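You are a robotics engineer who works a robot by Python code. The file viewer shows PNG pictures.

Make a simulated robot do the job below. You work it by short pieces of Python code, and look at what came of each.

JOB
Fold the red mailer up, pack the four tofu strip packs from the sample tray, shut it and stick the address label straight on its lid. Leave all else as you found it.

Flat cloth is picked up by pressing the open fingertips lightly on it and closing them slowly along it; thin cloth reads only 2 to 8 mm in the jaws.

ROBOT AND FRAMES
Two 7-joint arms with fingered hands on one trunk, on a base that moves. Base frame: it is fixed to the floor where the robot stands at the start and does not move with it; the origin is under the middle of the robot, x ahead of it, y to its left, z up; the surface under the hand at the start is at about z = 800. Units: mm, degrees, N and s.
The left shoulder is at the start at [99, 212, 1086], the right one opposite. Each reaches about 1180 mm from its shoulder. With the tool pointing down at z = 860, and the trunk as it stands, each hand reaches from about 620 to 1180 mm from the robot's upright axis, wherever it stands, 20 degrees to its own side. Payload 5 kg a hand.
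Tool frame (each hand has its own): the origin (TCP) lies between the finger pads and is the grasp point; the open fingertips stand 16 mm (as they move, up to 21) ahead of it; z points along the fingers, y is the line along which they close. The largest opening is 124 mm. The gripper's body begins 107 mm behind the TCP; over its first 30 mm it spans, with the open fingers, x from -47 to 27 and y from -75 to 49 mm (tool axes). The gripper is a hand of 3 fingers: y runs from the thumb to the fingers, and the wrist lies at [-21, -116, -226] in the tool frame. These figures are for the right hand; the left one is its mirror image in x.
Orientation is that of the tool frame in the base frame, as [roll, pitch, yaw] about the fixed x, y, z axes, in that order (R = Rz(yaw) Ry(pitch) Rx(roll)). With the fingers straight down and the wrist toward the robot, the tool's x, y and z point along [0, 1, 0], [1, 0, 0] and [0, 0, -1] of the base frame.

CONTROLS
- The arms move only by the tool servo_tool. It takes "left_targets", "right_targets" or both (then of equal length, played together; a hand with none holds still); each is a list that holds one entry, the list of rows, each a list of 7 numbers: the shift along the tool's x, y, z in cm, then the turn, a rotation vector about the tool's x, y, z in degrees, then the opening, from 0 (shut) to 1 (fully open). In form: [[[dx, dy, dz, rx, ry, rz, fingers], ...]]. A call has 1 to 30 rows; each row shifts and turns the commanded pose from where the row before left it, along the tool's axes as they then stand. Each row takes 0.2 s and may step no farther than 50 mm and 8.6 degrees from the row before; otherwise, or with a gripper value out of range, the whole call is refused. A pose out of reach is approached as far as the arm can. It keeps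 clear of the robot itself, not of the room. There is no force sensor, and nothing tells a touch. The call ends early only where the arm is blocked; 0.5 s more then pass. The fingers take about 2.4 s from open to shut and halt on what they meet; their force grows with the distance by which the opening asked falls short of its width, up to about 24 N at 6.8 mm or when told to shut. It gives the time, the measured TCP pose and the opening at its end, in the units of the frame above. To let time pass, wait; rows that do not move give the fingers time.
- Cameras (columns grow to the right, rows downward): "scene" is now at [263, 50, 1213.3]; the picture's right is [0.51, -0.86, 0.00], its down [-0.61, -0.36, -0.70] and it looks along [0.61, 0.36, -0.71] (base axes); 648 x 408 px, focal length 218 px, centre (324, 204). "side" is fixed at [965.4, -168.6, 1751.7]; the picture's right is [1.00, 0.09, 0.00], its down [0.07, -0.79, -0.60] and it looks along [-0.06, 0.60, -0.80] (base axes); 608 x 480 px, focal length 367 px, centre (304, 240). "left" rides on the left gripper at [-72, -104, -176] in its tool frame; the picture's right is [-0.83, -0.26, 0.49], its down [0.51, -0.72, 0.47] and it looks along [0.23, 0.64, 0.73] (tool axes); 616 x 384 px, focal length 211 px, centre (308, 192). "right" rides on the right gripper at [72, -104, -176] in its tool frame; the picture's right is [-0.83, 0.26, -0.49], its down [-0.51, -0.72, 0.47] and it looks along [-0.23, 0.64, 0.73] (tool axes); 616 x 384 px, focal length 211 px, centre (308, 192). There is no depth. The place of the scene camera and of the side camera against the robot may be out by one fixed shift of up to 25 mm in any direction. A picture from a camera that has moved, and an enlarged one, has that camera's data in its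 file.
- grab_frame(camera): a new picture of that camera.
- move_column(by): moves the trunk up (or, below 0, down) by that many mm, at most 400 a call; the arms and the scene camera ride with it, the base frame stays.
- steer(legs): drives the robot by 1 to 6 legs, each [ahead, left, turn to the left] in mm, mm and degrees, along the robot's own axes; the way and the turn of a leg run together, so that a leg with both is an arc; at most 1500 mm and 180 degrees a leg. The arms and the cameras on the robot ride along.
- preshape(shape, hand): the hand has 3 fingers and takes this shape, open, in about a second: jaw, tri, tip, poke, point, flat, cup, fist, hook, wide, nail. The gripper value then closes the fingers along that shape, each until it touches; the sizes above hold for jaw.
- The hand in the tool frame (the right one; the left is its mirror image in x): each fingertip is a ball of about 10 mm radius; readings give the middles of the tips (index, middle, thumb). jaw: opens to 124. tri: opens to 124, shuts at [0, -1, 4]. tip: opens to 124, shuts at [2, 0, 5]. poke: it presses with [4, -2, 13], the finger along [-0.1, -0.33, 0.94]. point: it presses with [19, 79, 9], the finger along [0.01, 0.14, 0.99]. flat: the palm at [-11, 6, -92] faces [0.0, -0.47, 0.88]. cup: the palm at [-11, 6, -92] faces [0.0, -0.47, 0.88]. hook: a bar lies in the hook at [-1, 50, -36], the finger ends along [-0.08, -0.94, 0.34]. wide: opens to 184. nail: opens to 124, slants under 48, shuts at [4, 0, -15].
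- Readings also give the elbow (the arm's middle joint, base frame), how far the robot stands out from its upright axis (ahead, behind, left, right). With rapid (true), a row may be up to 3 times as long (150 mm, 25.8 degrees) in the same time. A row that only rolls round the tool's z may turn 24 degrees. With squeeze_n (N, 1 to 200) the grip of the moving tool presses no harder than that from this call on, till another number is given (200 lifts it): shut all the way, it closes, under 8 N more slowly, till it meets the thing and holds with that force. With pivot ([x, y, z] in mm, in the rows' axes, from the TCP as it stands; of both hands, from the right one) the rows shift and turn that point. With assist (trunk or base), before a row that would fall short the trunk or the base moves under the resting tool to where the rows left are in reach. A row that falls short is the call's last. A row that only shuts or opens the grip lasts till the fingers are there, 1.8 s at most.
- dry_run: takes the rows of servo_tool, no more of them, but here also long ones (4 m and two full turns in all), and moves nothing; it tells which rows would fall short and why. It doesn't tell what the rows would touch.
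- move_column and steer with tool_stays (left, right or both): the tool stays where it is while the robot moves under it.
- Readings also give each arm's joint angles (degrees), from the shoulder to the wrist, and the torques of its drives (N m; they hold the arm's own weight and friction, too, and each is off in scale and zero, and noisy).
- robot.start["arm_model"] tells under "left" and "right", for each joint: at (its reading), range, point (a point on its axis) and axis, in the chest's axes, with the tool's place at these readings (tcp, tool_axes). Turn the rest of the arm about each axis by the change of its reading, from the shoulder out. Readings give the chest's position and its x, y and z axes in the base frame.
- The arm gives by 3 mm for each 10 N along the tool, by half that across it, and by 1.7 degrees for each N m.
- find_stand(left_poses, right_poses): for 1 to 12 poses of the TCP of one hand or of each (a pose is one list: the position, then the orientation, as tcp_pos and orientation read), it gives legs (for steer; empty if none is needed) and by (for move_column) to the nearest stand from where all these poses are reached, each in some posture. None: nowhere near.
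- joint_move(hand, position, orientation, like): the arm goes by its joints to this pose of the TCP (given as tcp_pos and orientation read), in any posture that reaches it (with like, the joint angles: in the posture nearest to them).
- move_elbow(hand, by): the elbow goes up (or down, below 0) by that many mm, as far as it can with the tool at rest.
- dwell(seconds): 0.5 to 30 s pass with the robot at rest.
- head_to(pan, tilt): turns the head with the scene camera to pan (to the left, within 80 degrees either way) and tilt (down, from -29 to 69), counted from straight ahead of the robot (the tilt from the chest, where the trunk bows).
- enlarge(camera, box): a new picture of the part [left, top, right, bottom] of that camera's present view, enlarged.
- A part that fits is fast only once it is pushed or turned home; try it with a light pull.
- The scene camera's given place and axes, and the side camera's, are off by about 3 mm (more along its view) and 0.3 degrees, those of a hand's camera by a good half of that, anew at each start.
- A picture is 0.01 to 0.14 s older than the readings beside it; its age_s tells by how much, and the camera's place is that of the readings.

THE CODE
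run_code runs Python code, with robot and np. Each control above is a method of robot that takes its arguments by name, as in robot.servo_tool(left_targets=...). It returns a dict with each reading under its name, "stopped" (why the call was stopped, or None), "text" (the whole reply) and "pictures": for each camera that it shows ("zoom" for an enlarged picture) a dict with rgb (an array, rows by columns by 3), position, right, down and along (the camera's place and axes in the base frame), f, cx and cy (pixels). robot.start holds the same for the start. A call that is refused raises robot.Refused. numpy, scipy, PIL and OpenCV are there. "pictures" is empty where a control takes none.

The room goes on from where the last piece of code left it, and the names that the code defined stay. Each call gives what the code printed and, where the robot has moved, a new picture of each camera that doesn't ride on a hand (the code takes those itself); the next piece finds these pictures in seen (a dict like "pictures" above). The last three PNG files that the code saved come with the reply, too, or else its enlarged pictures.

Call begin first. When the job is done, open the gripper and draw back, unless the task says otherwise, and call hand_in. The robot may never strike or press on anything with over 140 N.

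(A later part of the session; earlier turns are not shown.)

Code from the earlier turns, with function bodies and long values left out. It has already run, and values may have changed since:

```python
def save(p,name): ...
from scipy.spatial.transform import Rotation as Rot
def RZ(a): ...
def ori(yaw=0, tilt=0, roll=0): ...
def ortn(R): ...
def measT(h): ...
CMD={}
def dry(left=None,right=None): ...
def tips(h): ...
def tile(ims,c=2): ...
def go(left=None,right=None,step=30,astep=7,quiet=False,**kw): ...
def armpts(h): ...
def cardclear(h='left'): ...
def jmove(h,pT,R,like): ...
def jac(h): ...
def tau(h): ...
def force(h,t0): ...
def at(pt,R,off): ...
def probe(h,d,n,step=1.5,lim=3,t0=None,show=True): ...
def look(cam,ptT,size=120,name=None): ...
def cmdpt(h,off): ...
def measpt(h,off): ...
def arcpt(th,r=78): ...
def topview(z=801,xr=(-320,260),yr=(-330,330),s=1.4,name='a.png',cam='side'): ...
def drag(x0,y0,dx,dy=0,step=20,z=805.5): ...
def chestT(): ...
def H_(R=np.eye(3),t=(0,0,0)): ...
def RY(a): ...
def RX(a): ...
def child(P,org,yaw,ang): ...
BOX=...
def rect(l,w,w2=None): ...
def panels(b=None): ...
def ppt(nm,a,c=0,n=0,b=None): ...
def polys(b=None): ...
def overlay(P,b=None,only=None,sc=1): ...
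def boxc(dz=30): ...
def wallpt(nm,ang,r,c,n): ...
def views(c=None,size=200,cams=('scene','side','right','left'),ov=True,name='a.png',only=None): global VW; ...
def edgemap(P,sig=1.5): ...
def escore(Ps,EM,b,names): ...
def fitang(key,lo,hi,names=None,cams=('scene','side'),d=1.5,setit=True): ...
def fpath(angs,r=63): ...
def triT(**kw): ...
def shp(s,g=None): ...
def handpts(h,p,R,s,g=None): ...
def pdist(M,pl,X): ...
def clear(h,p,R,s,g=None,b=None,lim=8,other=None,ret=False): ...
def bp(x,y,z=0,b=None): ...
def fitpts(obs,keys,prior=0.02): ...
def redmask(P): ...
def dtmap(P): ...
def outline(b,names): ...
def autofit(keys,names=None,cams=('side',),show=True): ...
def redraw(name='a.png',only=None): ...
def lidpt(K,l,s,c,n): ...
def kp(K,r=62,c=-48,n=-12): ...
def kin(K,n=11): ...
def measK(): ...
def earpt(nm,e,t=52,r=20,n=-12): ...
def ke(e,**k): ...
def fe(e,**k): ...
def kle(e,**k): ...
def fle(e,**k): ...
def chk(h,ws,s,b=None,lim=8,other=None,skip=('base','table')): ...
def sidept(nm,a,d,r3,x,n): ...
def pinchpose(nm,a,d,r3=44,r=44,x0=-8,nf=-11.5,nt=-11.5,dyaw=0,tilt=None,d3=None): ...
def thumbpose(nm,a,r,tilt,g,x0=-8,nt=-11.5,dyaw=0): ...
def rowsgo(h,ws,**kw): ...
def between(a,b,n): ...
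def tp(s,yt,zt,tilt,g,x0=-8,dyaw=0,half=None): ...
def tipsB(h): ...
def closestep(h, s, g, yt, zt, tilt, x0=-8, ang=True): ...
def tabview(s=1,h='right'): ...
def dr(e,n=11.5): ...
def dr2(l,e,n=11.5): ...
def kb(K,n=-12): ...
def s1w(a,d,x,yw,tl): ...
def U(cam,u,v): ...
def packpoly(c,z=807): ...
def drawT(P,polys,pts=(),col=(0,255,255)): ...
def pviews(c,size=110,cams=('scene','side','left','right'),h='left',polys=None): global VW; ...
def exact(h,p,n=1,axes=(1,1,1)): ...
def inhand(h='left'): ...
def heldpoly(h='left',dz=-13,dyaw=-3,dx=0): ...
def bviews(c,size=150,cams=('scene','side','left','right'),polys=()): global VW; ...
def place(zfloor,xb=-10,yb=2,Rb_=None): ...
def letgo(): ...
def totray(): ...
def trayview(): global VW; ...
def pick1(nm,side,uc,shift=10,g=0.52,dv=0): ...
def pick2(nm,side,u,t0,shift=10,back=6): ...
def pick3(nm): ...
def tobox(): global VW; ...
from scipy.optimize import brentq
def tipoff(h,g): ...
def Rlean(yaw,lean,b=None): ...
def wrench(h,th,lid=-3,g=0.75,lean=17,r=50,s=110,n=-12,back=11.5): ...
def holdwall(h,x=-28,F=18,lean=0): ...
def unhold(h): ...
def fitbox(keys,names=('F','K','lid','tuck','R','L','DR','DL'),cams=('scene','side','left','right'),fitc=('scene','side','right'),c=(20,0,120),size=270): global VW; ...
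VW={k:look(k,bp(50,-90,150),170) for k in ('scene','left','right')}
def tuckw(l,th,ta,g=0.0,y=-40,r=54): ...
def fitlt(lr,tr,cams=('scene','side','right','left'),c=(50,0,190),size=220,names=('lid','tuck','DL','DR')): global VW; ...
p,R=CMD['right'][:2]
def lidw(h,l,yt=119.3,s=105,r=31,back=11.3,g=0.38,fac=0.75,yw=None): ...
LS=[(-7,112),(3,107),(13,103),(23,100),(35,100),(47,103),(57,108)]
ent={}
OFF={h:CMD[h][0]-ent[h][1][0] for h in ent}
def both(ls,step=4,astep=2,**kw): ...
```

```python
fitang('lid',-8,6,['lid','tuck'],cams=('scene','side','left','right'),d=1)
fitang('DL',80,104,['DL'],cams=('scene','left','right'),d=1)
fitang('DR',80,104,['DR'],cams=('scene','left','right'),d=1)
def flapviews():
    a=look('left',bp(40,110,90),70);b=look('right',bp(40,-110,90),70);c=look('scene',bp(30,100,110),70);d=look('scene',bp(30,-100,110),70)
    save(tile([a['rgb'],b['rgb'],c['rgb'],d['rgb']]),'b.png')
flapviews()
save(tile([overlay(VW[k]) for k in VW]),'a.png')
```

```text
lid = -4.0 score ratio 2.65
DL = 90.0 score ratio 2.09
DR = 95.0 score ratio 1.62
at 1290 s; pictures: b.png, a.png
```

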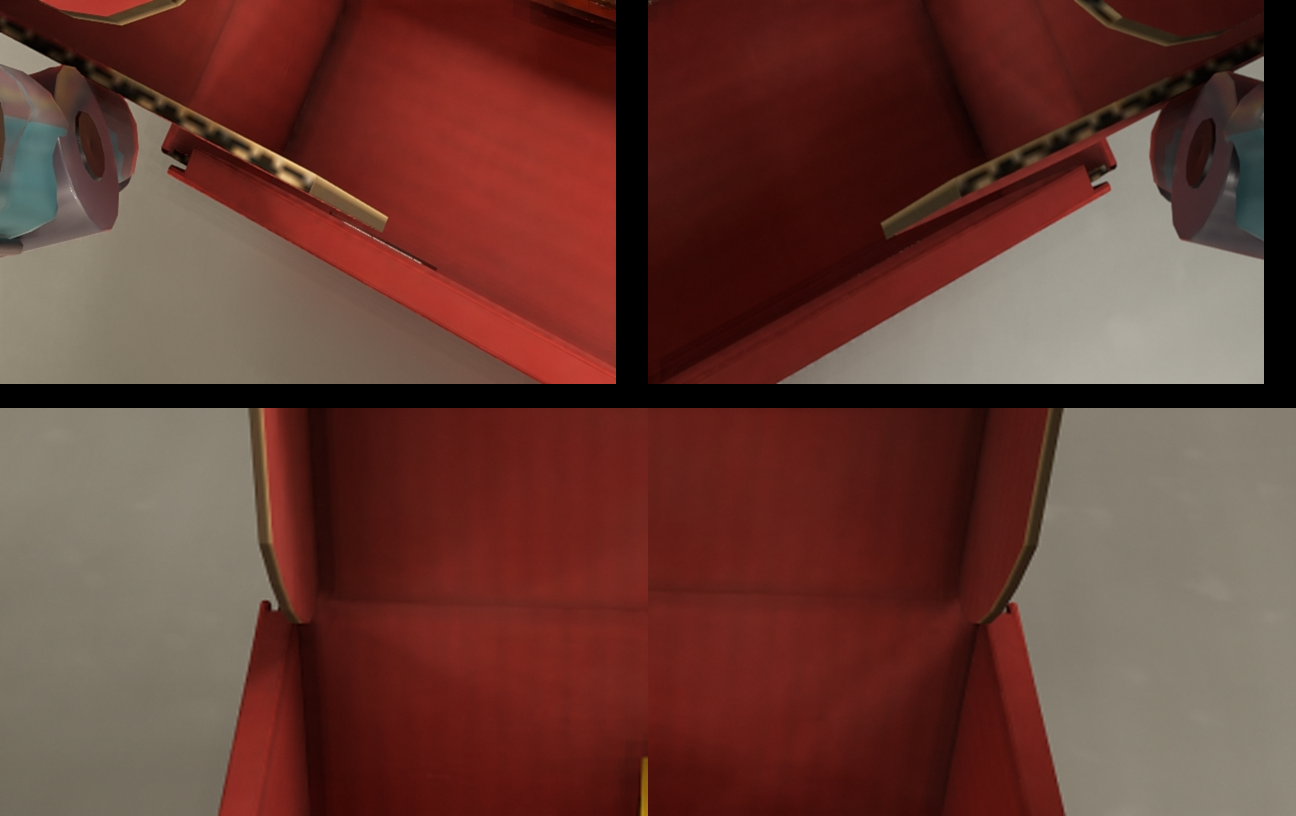

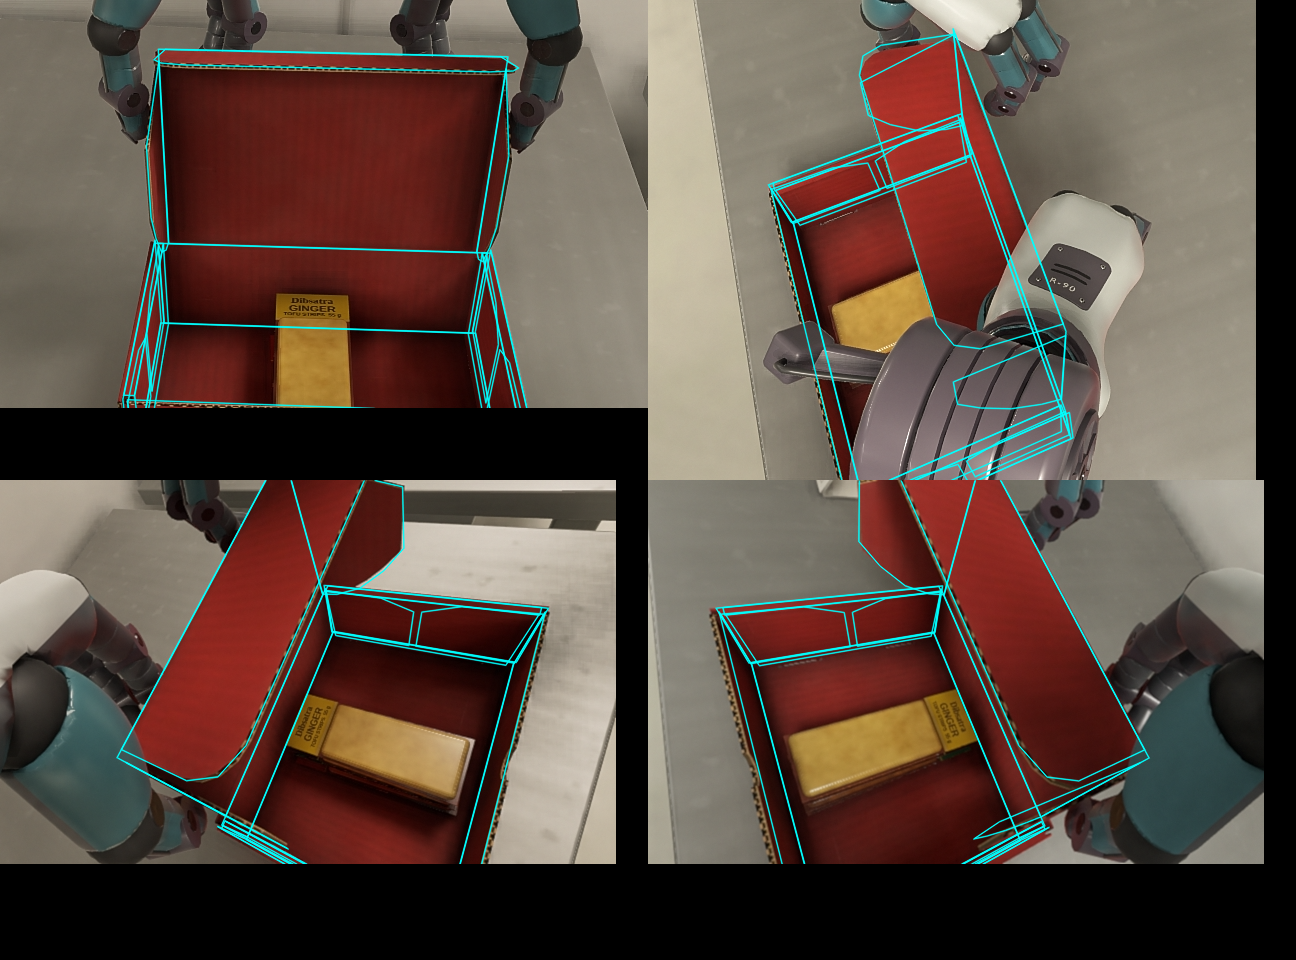

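```python
both([dict(l=l,yt=114.8,s=s,r=31,back=11.5) for l,s in((-3,110),(5,107),(13,104),(24,102))])
BOX.update(DL=92,DR=93,lid=24)
VW={k:look(k,bp(20,0,130),210) for k in ('scene','side','left','right')}
fitang('lid',12,32,['lid','tuck'],cams=('scene','side','left','right'),d=1)
flapviews()
save(tile([overlay(VW[k]) for k in VW]),'a.png')
```

```text
left tcp [-86.7 137.9 972.8] err [0.4 0.3 0.4] rot err [ 0.2  0.1 -0.1] w 47.4 q [ 133   47 -107  114   53  -40   40]
right tcp [-93.  -50.2 972.3] err [ 2.1 -0.6  3.8] rot err [-0.1 -0.1 -0. ] w 45.7 q [103  53 -69 117  51 -57  26]
L [ 46.8  67.5 172.9  61.3  84.1 178.6   3.1 117.5 159.7] 
R [  48.3  -64.2  172.9   61.8  -82.2  178.2    3.4 -115.5  159.4]
lid = 17.0 score ratio 1.53
at 1294 s; pictures: scene, side, b.png, a.png
```

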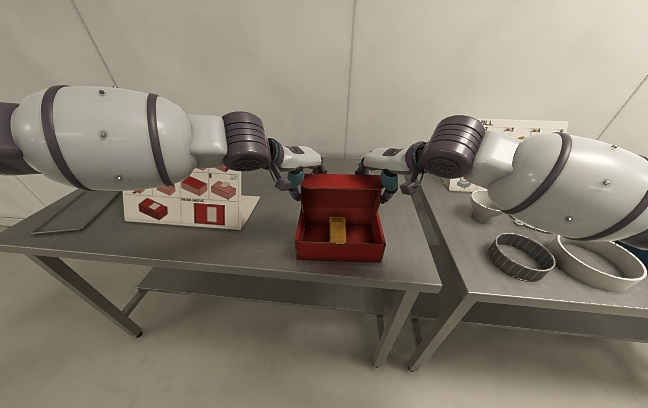

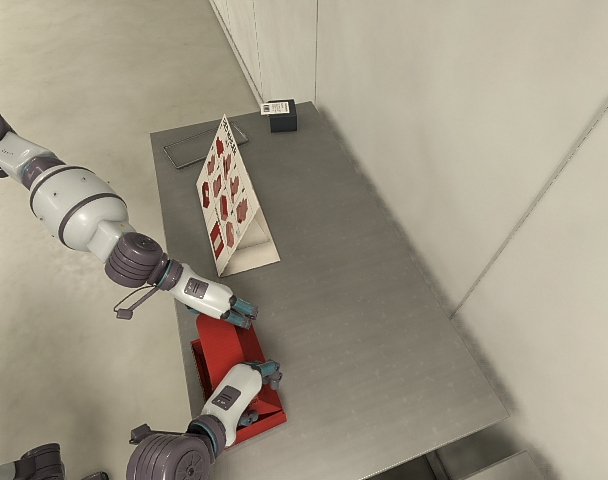

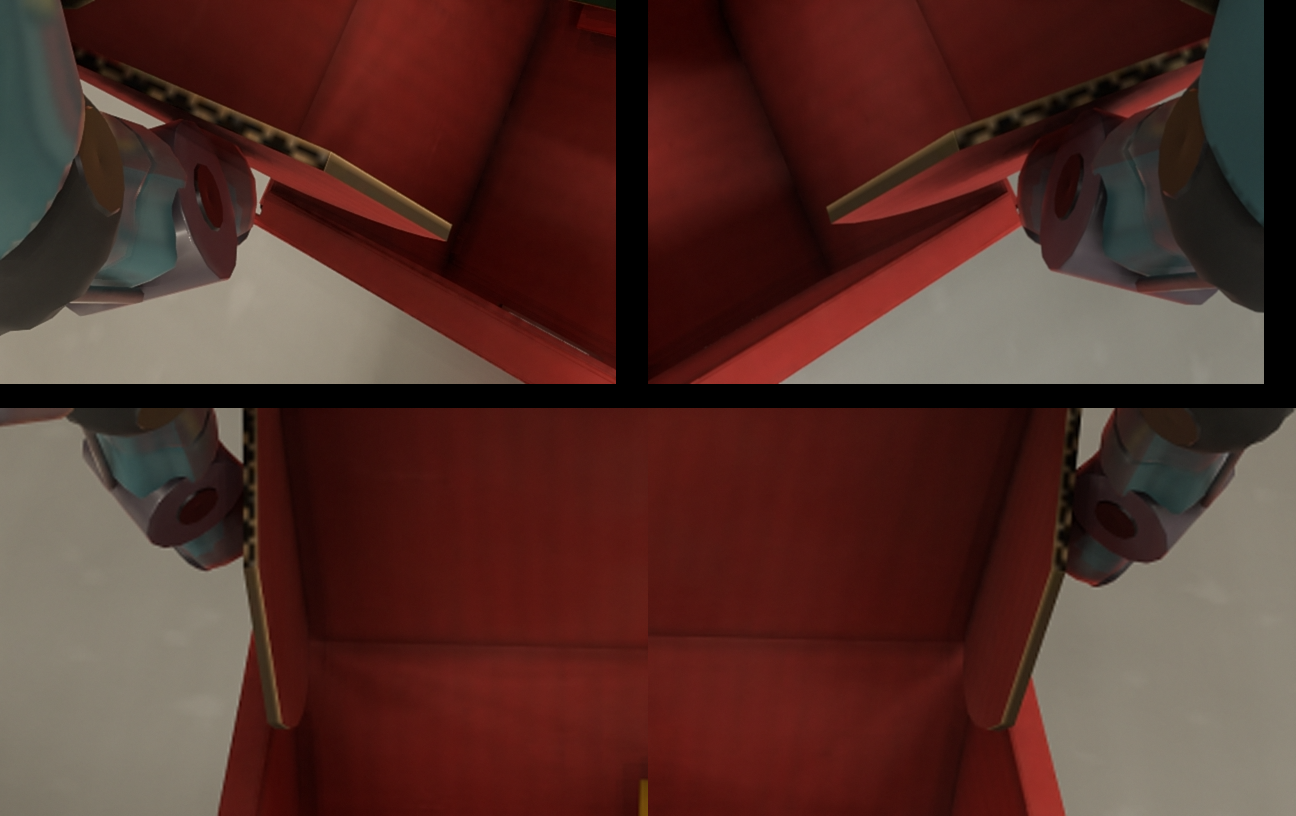

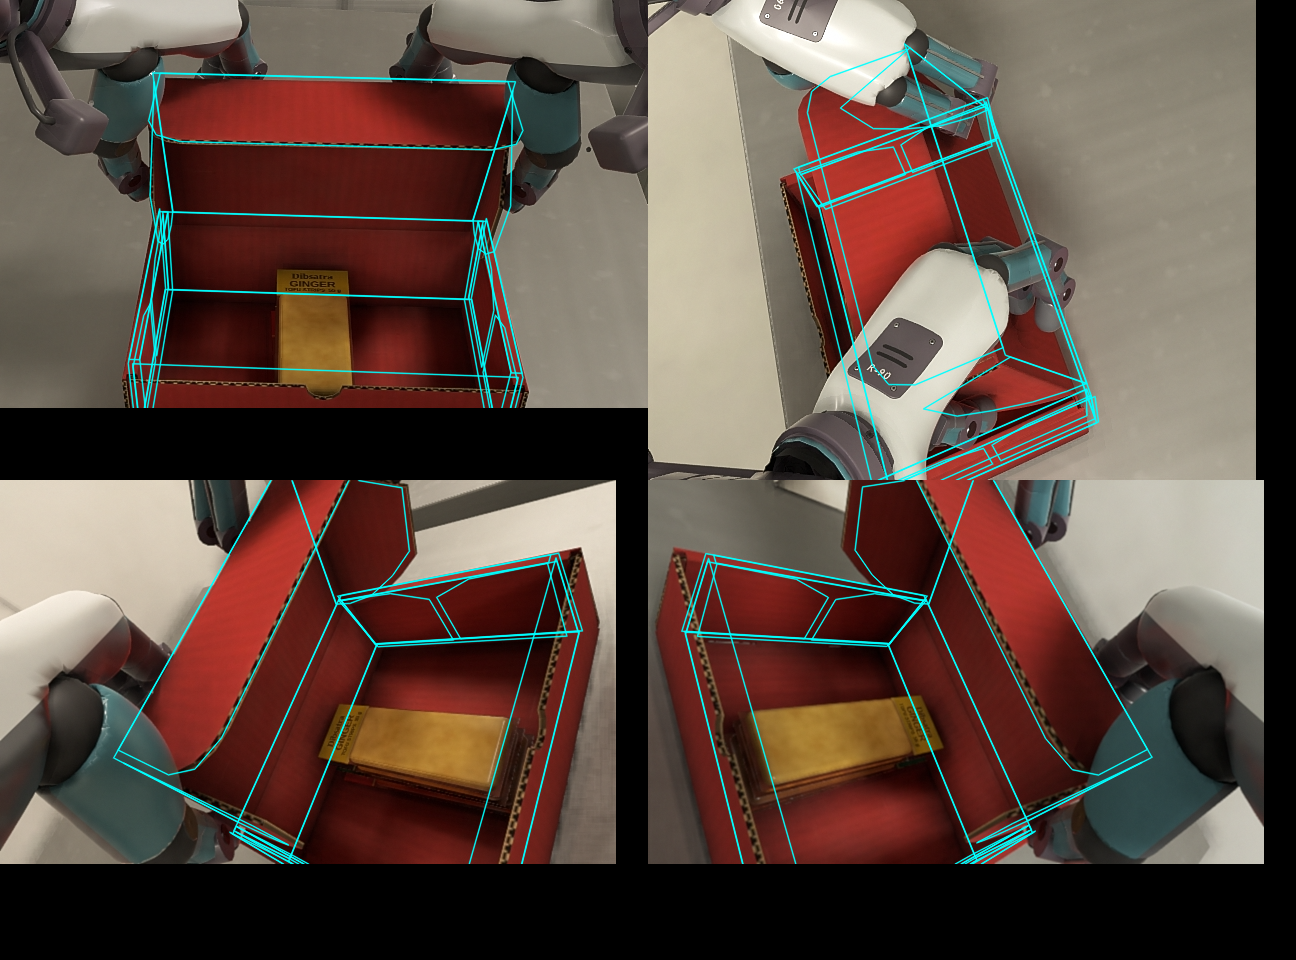

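```python
BOX.update(x=-128,lid=17,DL=96,DR=97)
autofit(['x','y','yaw','lid','tuck'],['F','K','lid','tuck','R','L'],('scene','side','left','right'))
print(tipsB('left').ravel(),tipsB('right').ravel())
M=panels()['lid'][0];Mi=np.linalg.inv(M)
for h in OFF: print(h,[(Mi@np.r_[t,1])[:3] for t in tips(h)])
save(tile([overlay(VW[k]) for k in VW]),'a.png')
```

```text
{'x': -128.0, 'y': 42.9, 'yaw': -1.1, 'lid': 14.7, 'tuck': 74.1} inliers 0.52
[ 59.1  67.7 172.9  74.   84.1 178.6  16.3 118.6 159.7] [  58.4  -63.9  172.9   71.5  -82.1  178.2   12.5 -114.4  159.4]
left [array([95.8, 67.7, -9.3]), array([ 97.4,  84.1, -25.1]), array([ 94.3, 118.6,  35.5])]
right [array([ 96.1, -63.9,  -8.5]), array([ 97.7, -82.1, -22.6]), array([  95. , -114.4,   39.2])]
at 1294 s; pictures: a.png
```

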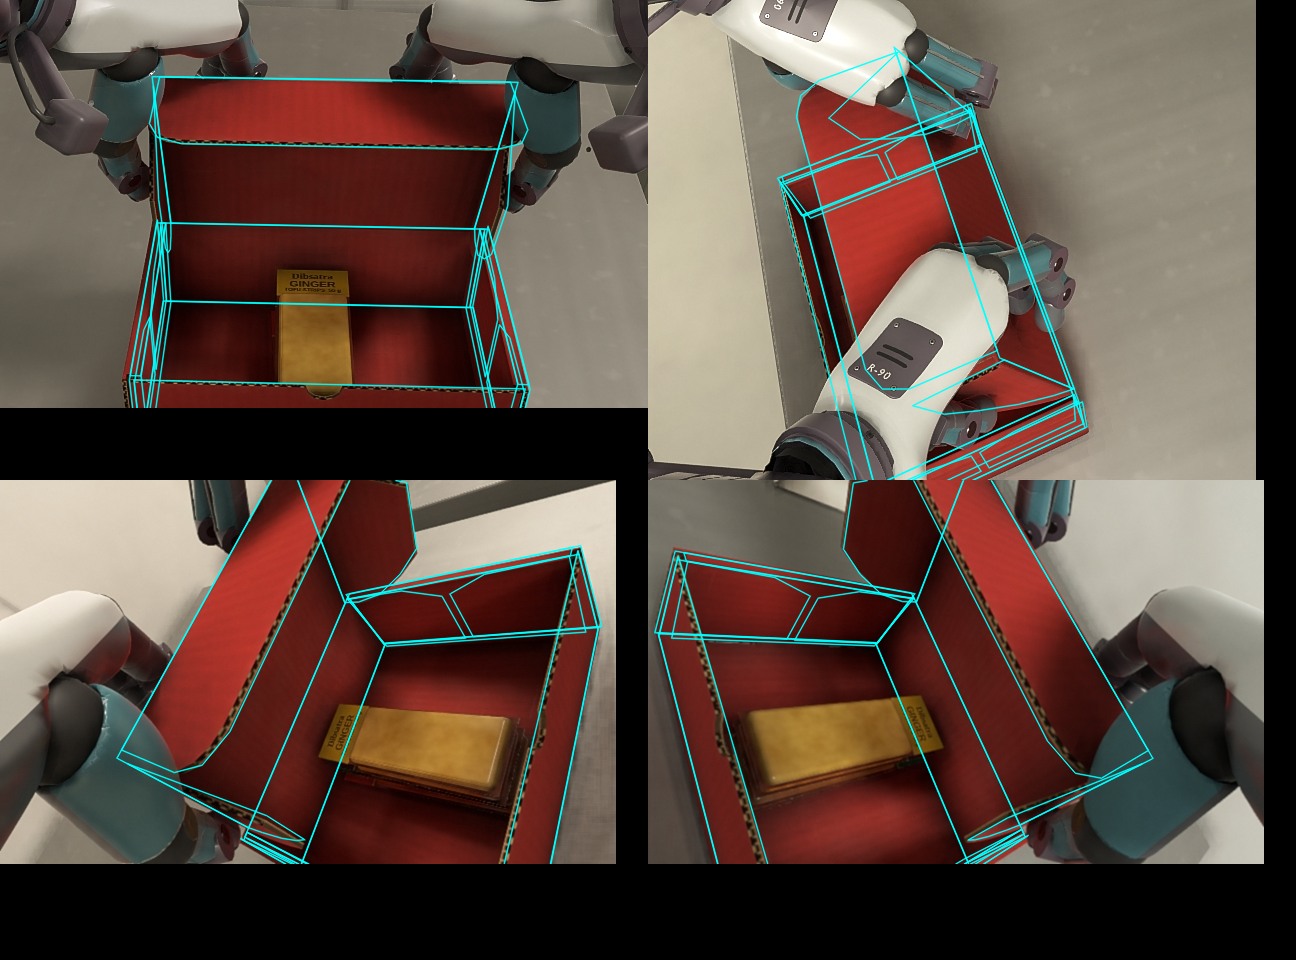

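```python
BOX.update(y=44,yaw=-1.5)
C0h={h:(CMD[h][0].copy(),CMD[h][1].copy()) for h in OFF}
hinge=ppt('lid',0,0,0);ax=RZ(BOX['yaw'])@np.array([0,-1,0.])
def swing(h,d,shr=0,fac=0.6,shift=np.zeros(3)):
    p,R=C0h[h];o=tipoff(h,0.38)['t'];T=p+R@o
    v=T-hinge;vp=v-(v@ax)*ax;v=v-vp/np.linalg.norm(vp)*shr
    Q=Rot.from_rotvec(ax*np.radians(d)).as_matrix();Rn=Rot.from_rotvec(ax*np.radians(d*fac)).as_matrix()@R
    return (hinge+Q@v-Rn@o+shift,Rn)
go(**{h:[swing(h,d,s) for d,s in((7,2),(14,3),(20,3))] for h in OFF},step=4,astep=2)
BOX.update(lid=34)
VW={k:look(k,bp(0,0,110),210) for k in ('scene','side','left','right')}
fitang('lid',22,42,['lid','tuck'],cams=('scene','side','left','right'),d=1)
autofit(['x','y','yaw','lid'],['F','lid','tuck','R','L'],('scene','side','left','right'))
print(tipsB('left').ravel(),tipsB('right').ravel())
save(tile([overlay(VW[k]) for k in VW]),'a.png')
```

```text
left tcp [-111.6  136.7  950.5] err [ 0.4 -1.5  0.5] rot err [ 0.   0.3 -0.2] w 46.9 q [ 124   51 -103  122   26  -43   53]
right tcp [-117.6  -48.8  946.8] err [0.7 0.3 1.4] rot err [0.1 0.1 0.3] w 45.2 q [ 94  57 -68 125  30 -52  34]
lid = 34.0 score ratio 3.21
{'x': -128.0, 'y': 44.0, 'yaw': -1.1, 'lid': 34.2} inliers 0.51
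[ 33.6  65.  154.7  47.   81.3 163.3  -5.5 115.8 132.8] [  31.1  -63.9  151.3   44.7  -82.1  159.6   -7.2 -114.5  129. ]
at 1296 s; pictures: scene, side, a.png
```

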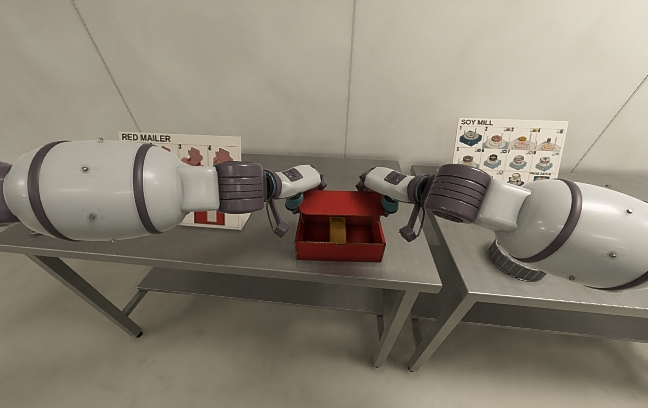

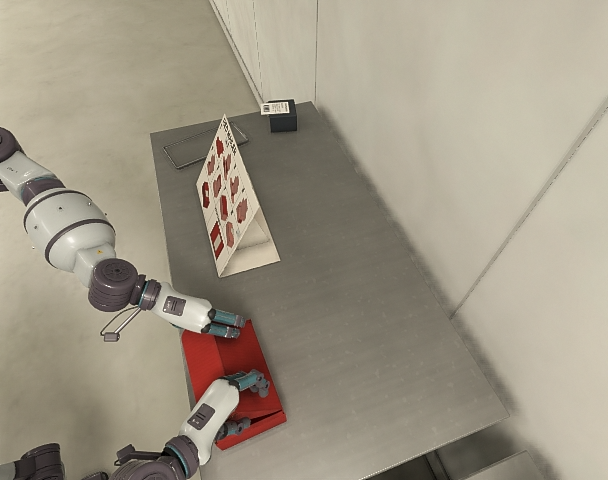

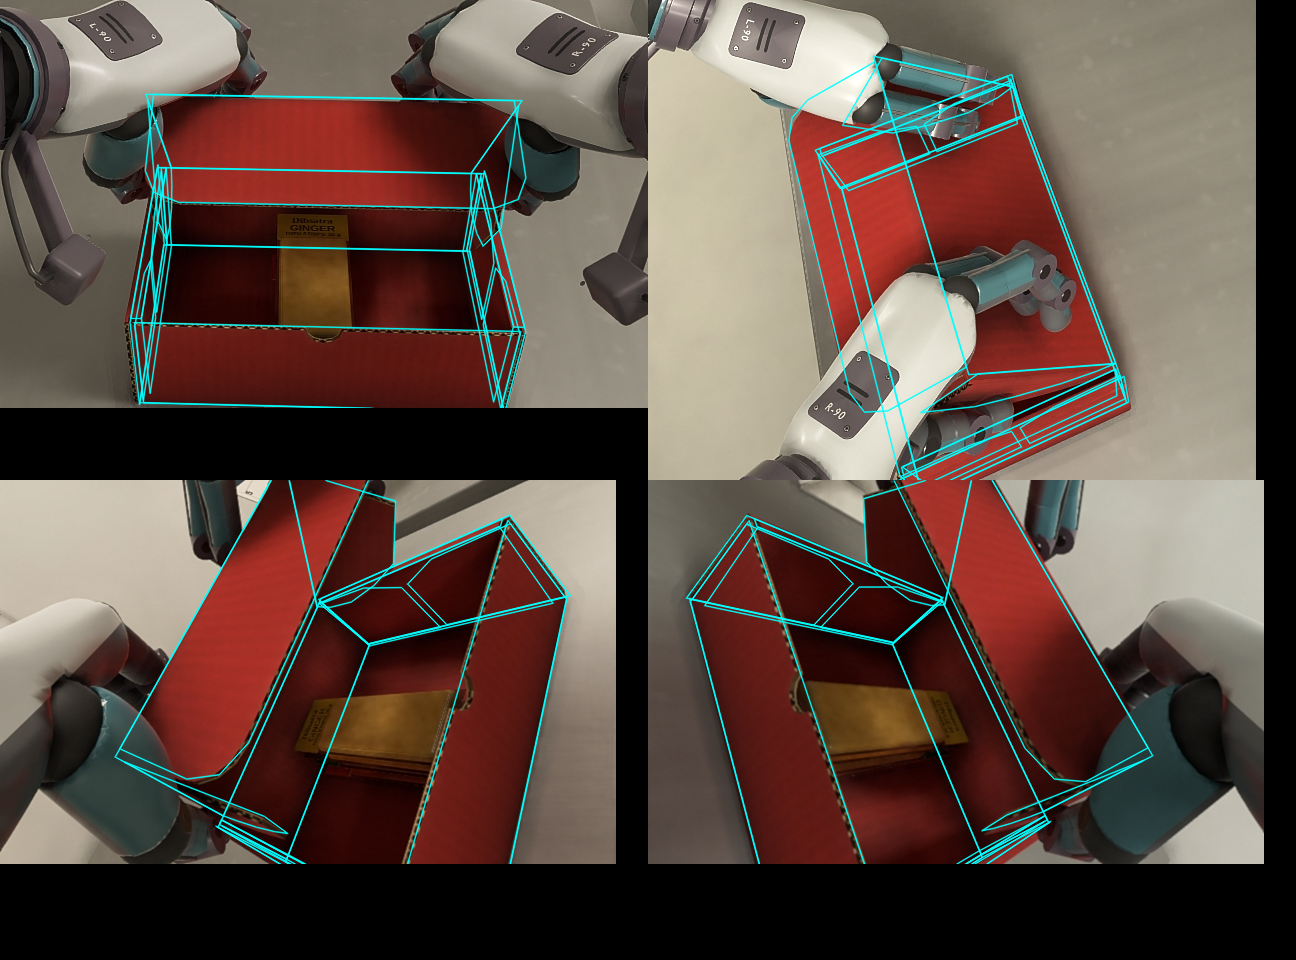

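```python
ey=RZ(BOX['yaw'])@np.array([0,1,0.]);SG={'left':1,'right':-1}
go(**{h:[swing(h,d,s,0.55,ey*SG[h]*o) for d,s,o in((27,2,1),(33,1,2),(39,0,3))] for h in OFF},step=4,astep=2)
go(**{h:[swing(h,d,s,0.55,ey*SG[h]*o) for d,s,o in((40,0,9),(42,0,16),(44,0,20))] for h in OFF},step=4,astep=2)
print(tipsB('left').ravel(),tipsB('right').ravel())
BOX.update(lid=57,DL=89,DR=89)
VW={k:look(k,bp(0,0,90),210) for k in ('scene','side','left','right')}
fitang('lid',46,66,['lid','tuck'],cams=('scene','side','left','right'),d=1)
save(tile([overlay(VW[k]) for k in VW]),'b.png')
go(**{h:[swing(h,d,0,0.55,ey*SG[h]*20) for d in(36,28,20,12)] for h in OFF},step=4,astep=2)
VW={k:look(k,bp(0,0,90),210) for k in ('scene','side','left','right')}
fitang('lid',20,62,['lid','tuck'],cams=('scene','side','left','right'),d=1)
save(tile([overlay(VW[k]) for k in VW]),'a.png')
```

```text
left tcp [-130.8  141.   924.3] err [ 0.5 -0.8 -0.1] rot err [ 0.2 -0.2 -0.2] w 47.8 q [ 114   54 -100  127    4  -47   59]
right tcp [-133.8  -53.1  921.5] err [ 2.3 -1.5  2.1] rot err [ 0.2 -0.4  0. ] w 47.7 q [ 85  58 -67 129   9 -49  41]
left tcp [-134.6  158.   915.1] err [-0.7 -0.8 -1.5] rot err [-0.3  0.1 -0.2] w 47.5 q [ 112   56 -100  127   -3  -45   62]
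right tcp [-136.1  -69.3  912.2] err [ 2.7 -0.8  0.6] rot err [ 0.  -0.1  0.1] w 46.4 q [ 82  61 -67 129   3 -46  43]
[  8.   84.8 123.5  19.9 102.3 134.6 -25.9 137.6  94. ] [  11.9  -86.4  120.9   22.9 -103.   131.7  -24.1 -136.6   91.2]
lid = 61.0 score ratio 2.32
left tcp [-102.5  157.5  959.3] err [ 1.5 -0.6 -1.5] rot err [ 0.   0.2 -0.2] w 47.0 q [ 127   52 -105  119   37  -40   46]
right tcp [-110.2  -68.7  956.8] err [1.5 0.5 0.4] rot err [ 0.3 -0.2  0.1] w 47.3 q [ 97  58 -70 122  39 -51  30]
lid = 47.0 score ratio 3.44
at 1303 s; pictures: scene, side, b.png, a.png
```

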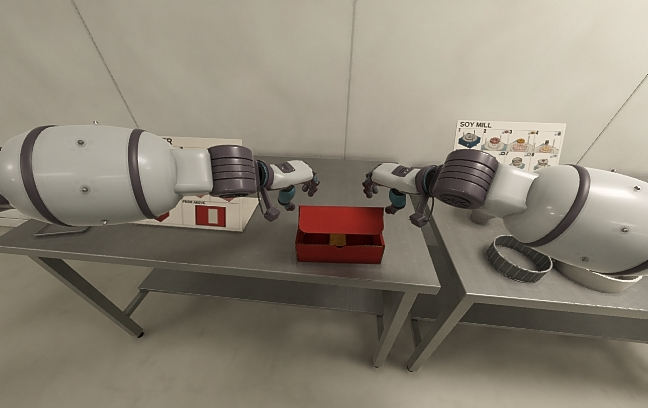

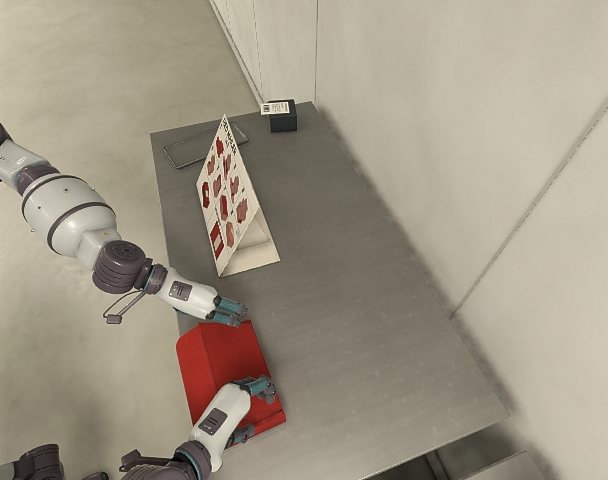

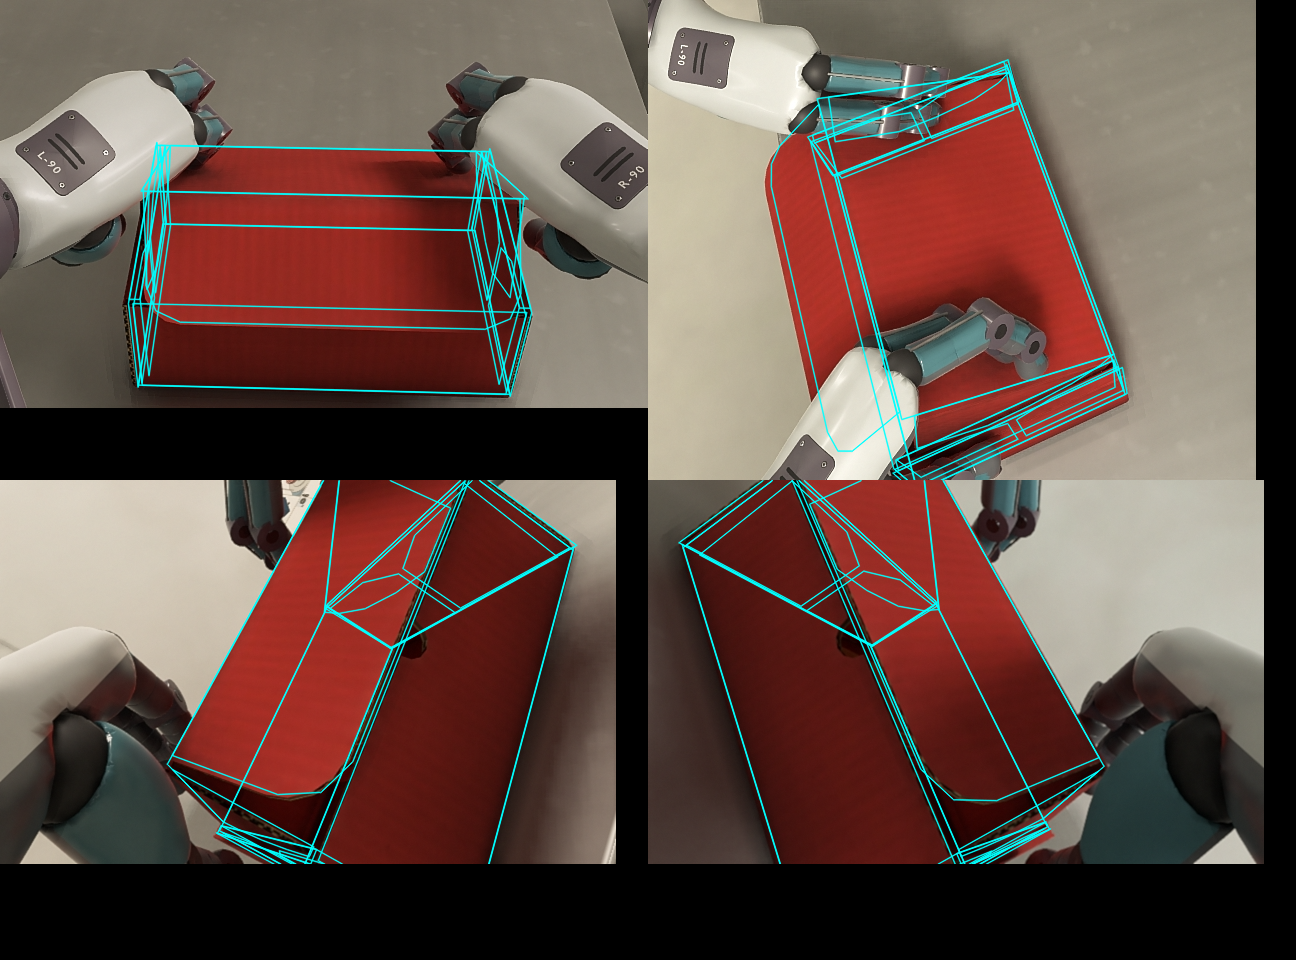

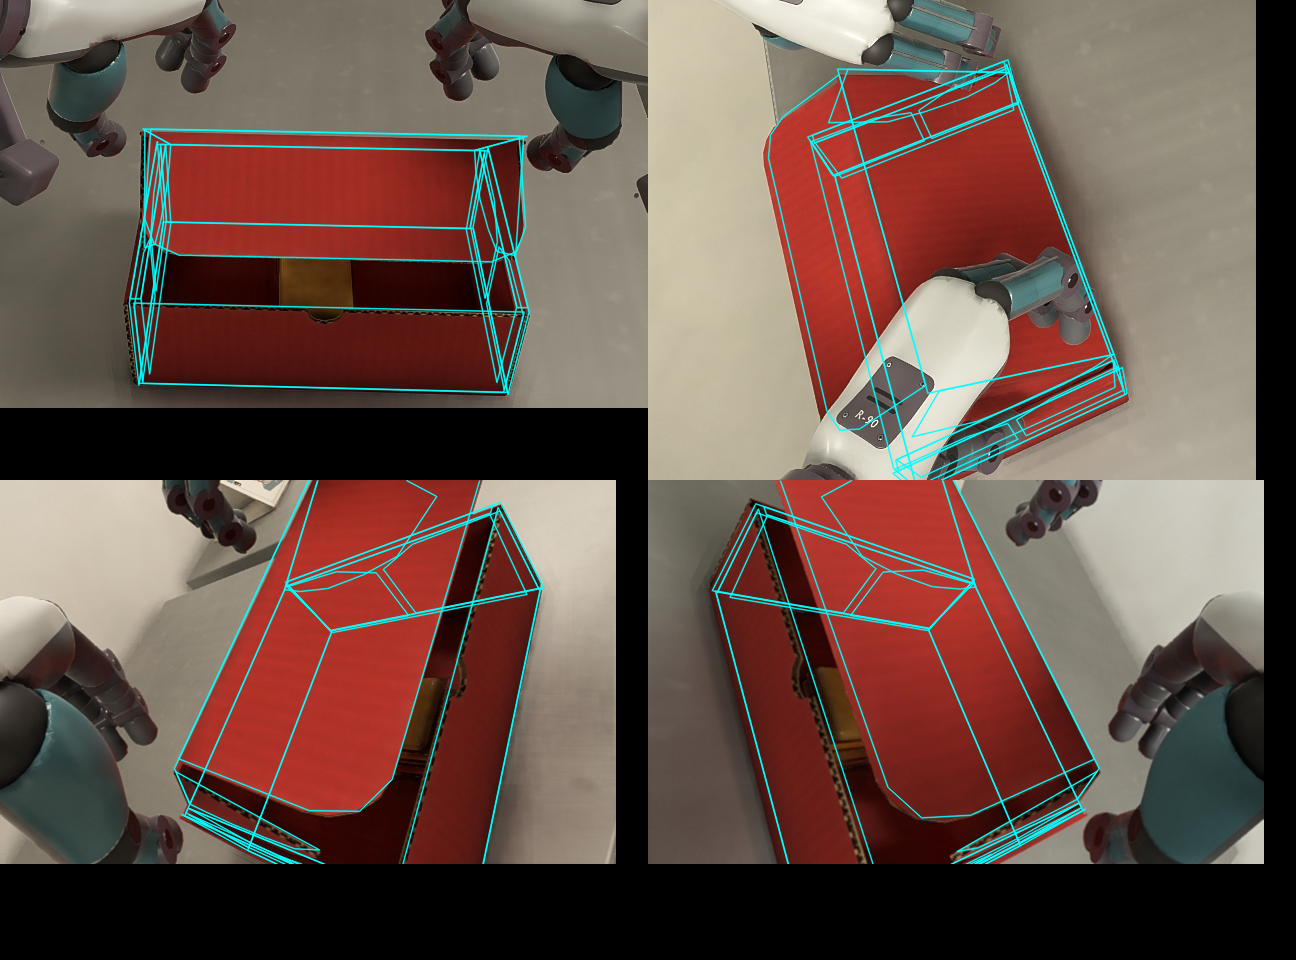

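```python
go(left=[(CMD['left'][0]+[10,30,50],)],right=[(CMD['right'][0]+[-20,-40,50],)],step=20)
fitbox(['x','y','yaw','lid','tuck','F'],names=('F','lid','tuck','R','L'),fitc=('scene','side','left','right'),c=(0,0,90),size=220)
gB=0.9;o=tipoff('left',gB)
Rbk=Rlean(-90+3.6,-5);print([ (RZ(-BOX['yaw'])@Rbk@o[k]).round(1) for k in 'imt'])
pbk=bp(76+0.8+11.5,68,42)-Rbk@o['t'];LH=('left',pbk,Rbk,'jaw',gB)
print(clear('left',pbk,Rbk,'jaw',gB,lim=15))
def tkw(l,th,g=0.42,rt=42,gap=0,y=0):
    b={**BOX,'lid':l,'tuck':th};T=ppt('tuck',rt,y,-11.3,b);o=tipoff('right',g);M=panels(b)['lid'][0]
    f=lambda ta: max((T+ori(BOX['yaw'],ta)@(o[k]-o['t'])-M[:3,3])@M[:3,2] for k in 'im')+11.3+gap
    ta=brentq(f,-20,70);R=ori(BOX['yaw'],ta)
    return (T-R@o['t'],R,g),b,ta
for l,th,gap in((47,62,14),(47,74,8),(48,90,4),(50,108,0),(58,110,0),(66,108,0)):
    w,b,ta=tkw(l,th,gap=gap);print(l,th,round(ta),clear('right',w[0],w[1],'jaw',w[2],b,10,other=LH))
dry(left=[(pbk+[15,0,120],Rbk,gB),(pbk,Rbk,gB)])
dry(right=[tkw(l,th,gap=gap)[0] for l,th,gap in((47,62,14),(50,108,0),(66,108,0))]+[(bp(-70,0,95),ori(BOX['yaw'],-5))])
```

```text
left tcp [ -95.1  186.1 1011.4] err [-1.1 -2.   0.6] rot err [-0.1 -0.  -0.2] w 46.8 q [ 134   55 -105  118   48  -39   38]
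right tcp [-129.6 -110.  1009. ] err [ 2.1 -0.8  2.6] rot err [ 0.1 -0.1  0. ] w 47.3 q [102  64 -67 125  49 -52  26]
{'x': -128.1, 'y': 44.4, 'yaw': -1.5, 'lid': 47.8, 'tuck': 69.8, 'F': 87.2} inliers 0.59
[array([ -5.2, -64.3,  -4.7]), array([ 19.4, -64.5,  -6.7]), array([-4.4, 66.2, -2.8])]
{'K': (0.0, 'i2'), 'lid': (2.2, 'i1')}
47 62 15 {'tuck': (0.0, 't3')}
47 74 15 {'lid': (8.0, 'i3'), 'tuck': (0.0, 't3')}
48 90 17 {'lid': (4.0, 'i3'), 'tuck': (0.0, 't3')}
50 108 15 {'lid': (-0.0, 'i3'), 'tuck': (0.0, 't3')}
58 110 23 {'lid': (0.0, 'i3'), 'tuck': (-0.0, 't3')}
66 108 31 {'F': (7.8, 't3'), 'lid': (-0.0, 'i3'), 'tuck': (0.0, 't3')}
every row is in reach
left fingertips at the last pose, as now bent (base frame): [[869.0, 110.0, 840.0], [889.0, 122.0, 838.0], [841.0, 172.0, 842.0]]
every row is in reach
right fingertips at the last pose, as now bent (base frame): [[744.0, 87.0, 890.0], [755.0, 66.0, 890.0], [689.0, 48.0, 898.0]]
at 1305 s; pictures: scene, side, a.png
```

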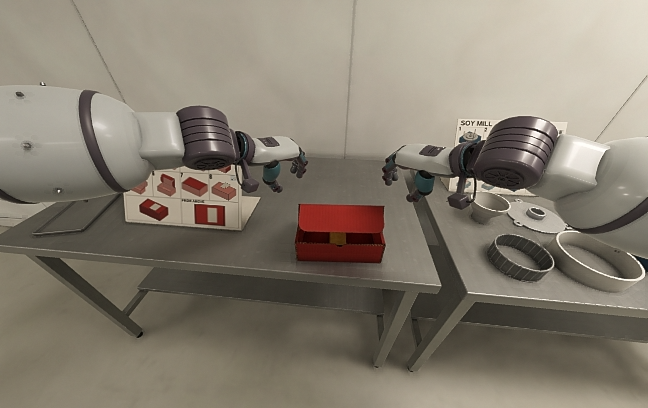

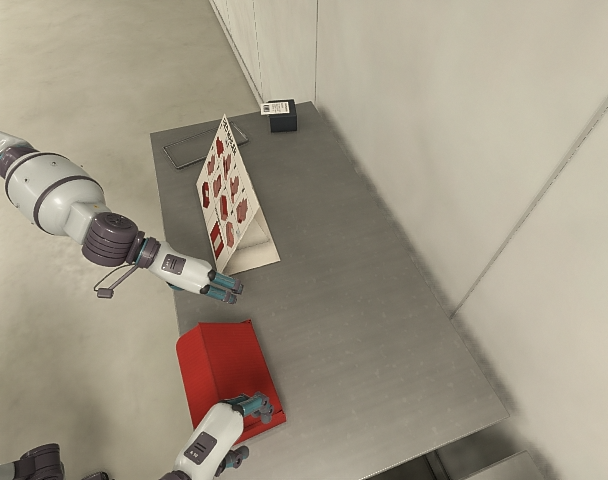

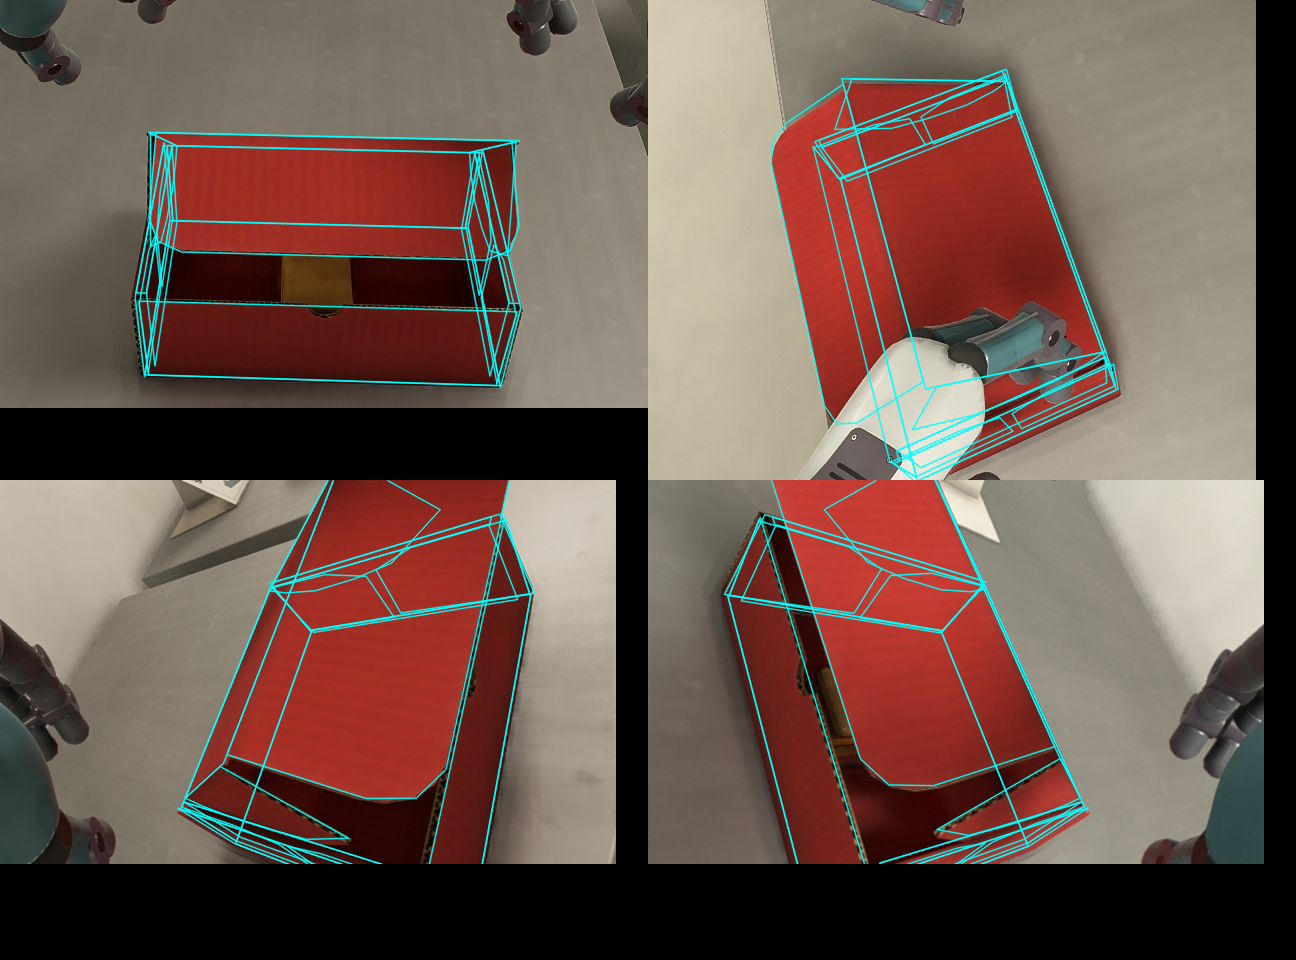

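```python
Rbk=Rlean(-90+3.3,-13);pbk=bp(76+0.8+11.8,68,60)-Rbk@o['t'];LH=('left',pbk,Rbk,'jaw',gB)
print(clear('left',pbk,Rbk,'jaw',gB,lim=15),[ (RZ(-BOX['yaw'])@Rbk@o[k]).round(1) for k in 'imt'])
wl=[(bp(110,70,190),Rlean(-80,0),gB),(pbk+[18,0,50],Rbk,gB),(pbk+[12,0,0],Rbk,gB)]
chk('left',wl,'jaw',other=('right',*measT('right'),'jaw',0.38));dry(left=wl)
go(left=wl,step=20);cardclear('left')
go(left=[(pbk+[3,0,0],)],step=4,quiet=True);exact('left',pbk)
w0=tkw(BOX['lid'],56,gap=18)[0]
wr=[(w0[0]+[-25,-30,55],w0[1],w0[2]),(w0[0]+[-10,0,25],w0[1],w0[2]),w0]
chk('right',wr,'jaw',other=LH)
go(right=wr,step=15);exact('right',w0[0]);OFR=CMD['right'][0]-w0[0]
def tk(ls,step=3):
    W=[tkw(*a[:2],gap=a[2])[0] for a in ls]
    go(right=[(w[0]+OFR,w[1],w[2]) for w in W],step=step,astep=2);print(tipsB('right').ravel())
tk([(47.5,70,10),(48,85,6),(49,98,3),(51,110,0)])
fitlt((44,58),(90,116),c=(-30,0,100),size=170,names=('lid','tuck'))
```

```text
{'K': (0.1, 'i3'), 'lid': (3.0, 'i2')} [array([ -6.2, -64.2,  -3.9]), array([ 18. , -64.6,  -9.3]), array([-4.4, 66.2, -2.2])]
chk left {}
every row is in reach
left fingertips at the last pose, as now bent (base frame): [[879.0, 115.0, 859.0], [899.0, 127.0, 853.0], [852.0, 178.0, 859.0]]
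left tcp [-24.9  43.5 863.1] err [-1.8 -0.2 -0.1] rot err [ 0.1  0.2 -0.1] w 111.8 q [119  18 -99  56 131 -69 -56]
card clearance: upper 317 fore 87 hand 146 cam 205 elbow [-320.5  397.5 1152. ] wrist [  45.2  158.2 1079.5]
exact left [ 0.2 -0.8 -2. ]
chk right {}
right tcp [-174.5   44.4  994.9] err [ 1.4 -1.3  2.2] rot err [ 0.2 -0.   0.2] w 51.3 q [ 102   37  -70  129   27 -100   78]
exact right [-1.1 -0.4  0.5]
right tcp [-161.    45.1  949.6] err [ 1.9 -1.5  3. ] rot err [0.2 0.2 0.1] w 52.3 q [ 99  37 -72 126  25 -96  78]
[  3.1   8.  153.8   3.3 -14.9 153.5 -68.8   0.5 134.9]
[(23443, 53.0, 102.0), (22954, 53.0, 100.0), (22930, 54.5, 104.0), (22137, 56.0, 112.0)]
at 1319 s; pictures: scene, side, a.png
```

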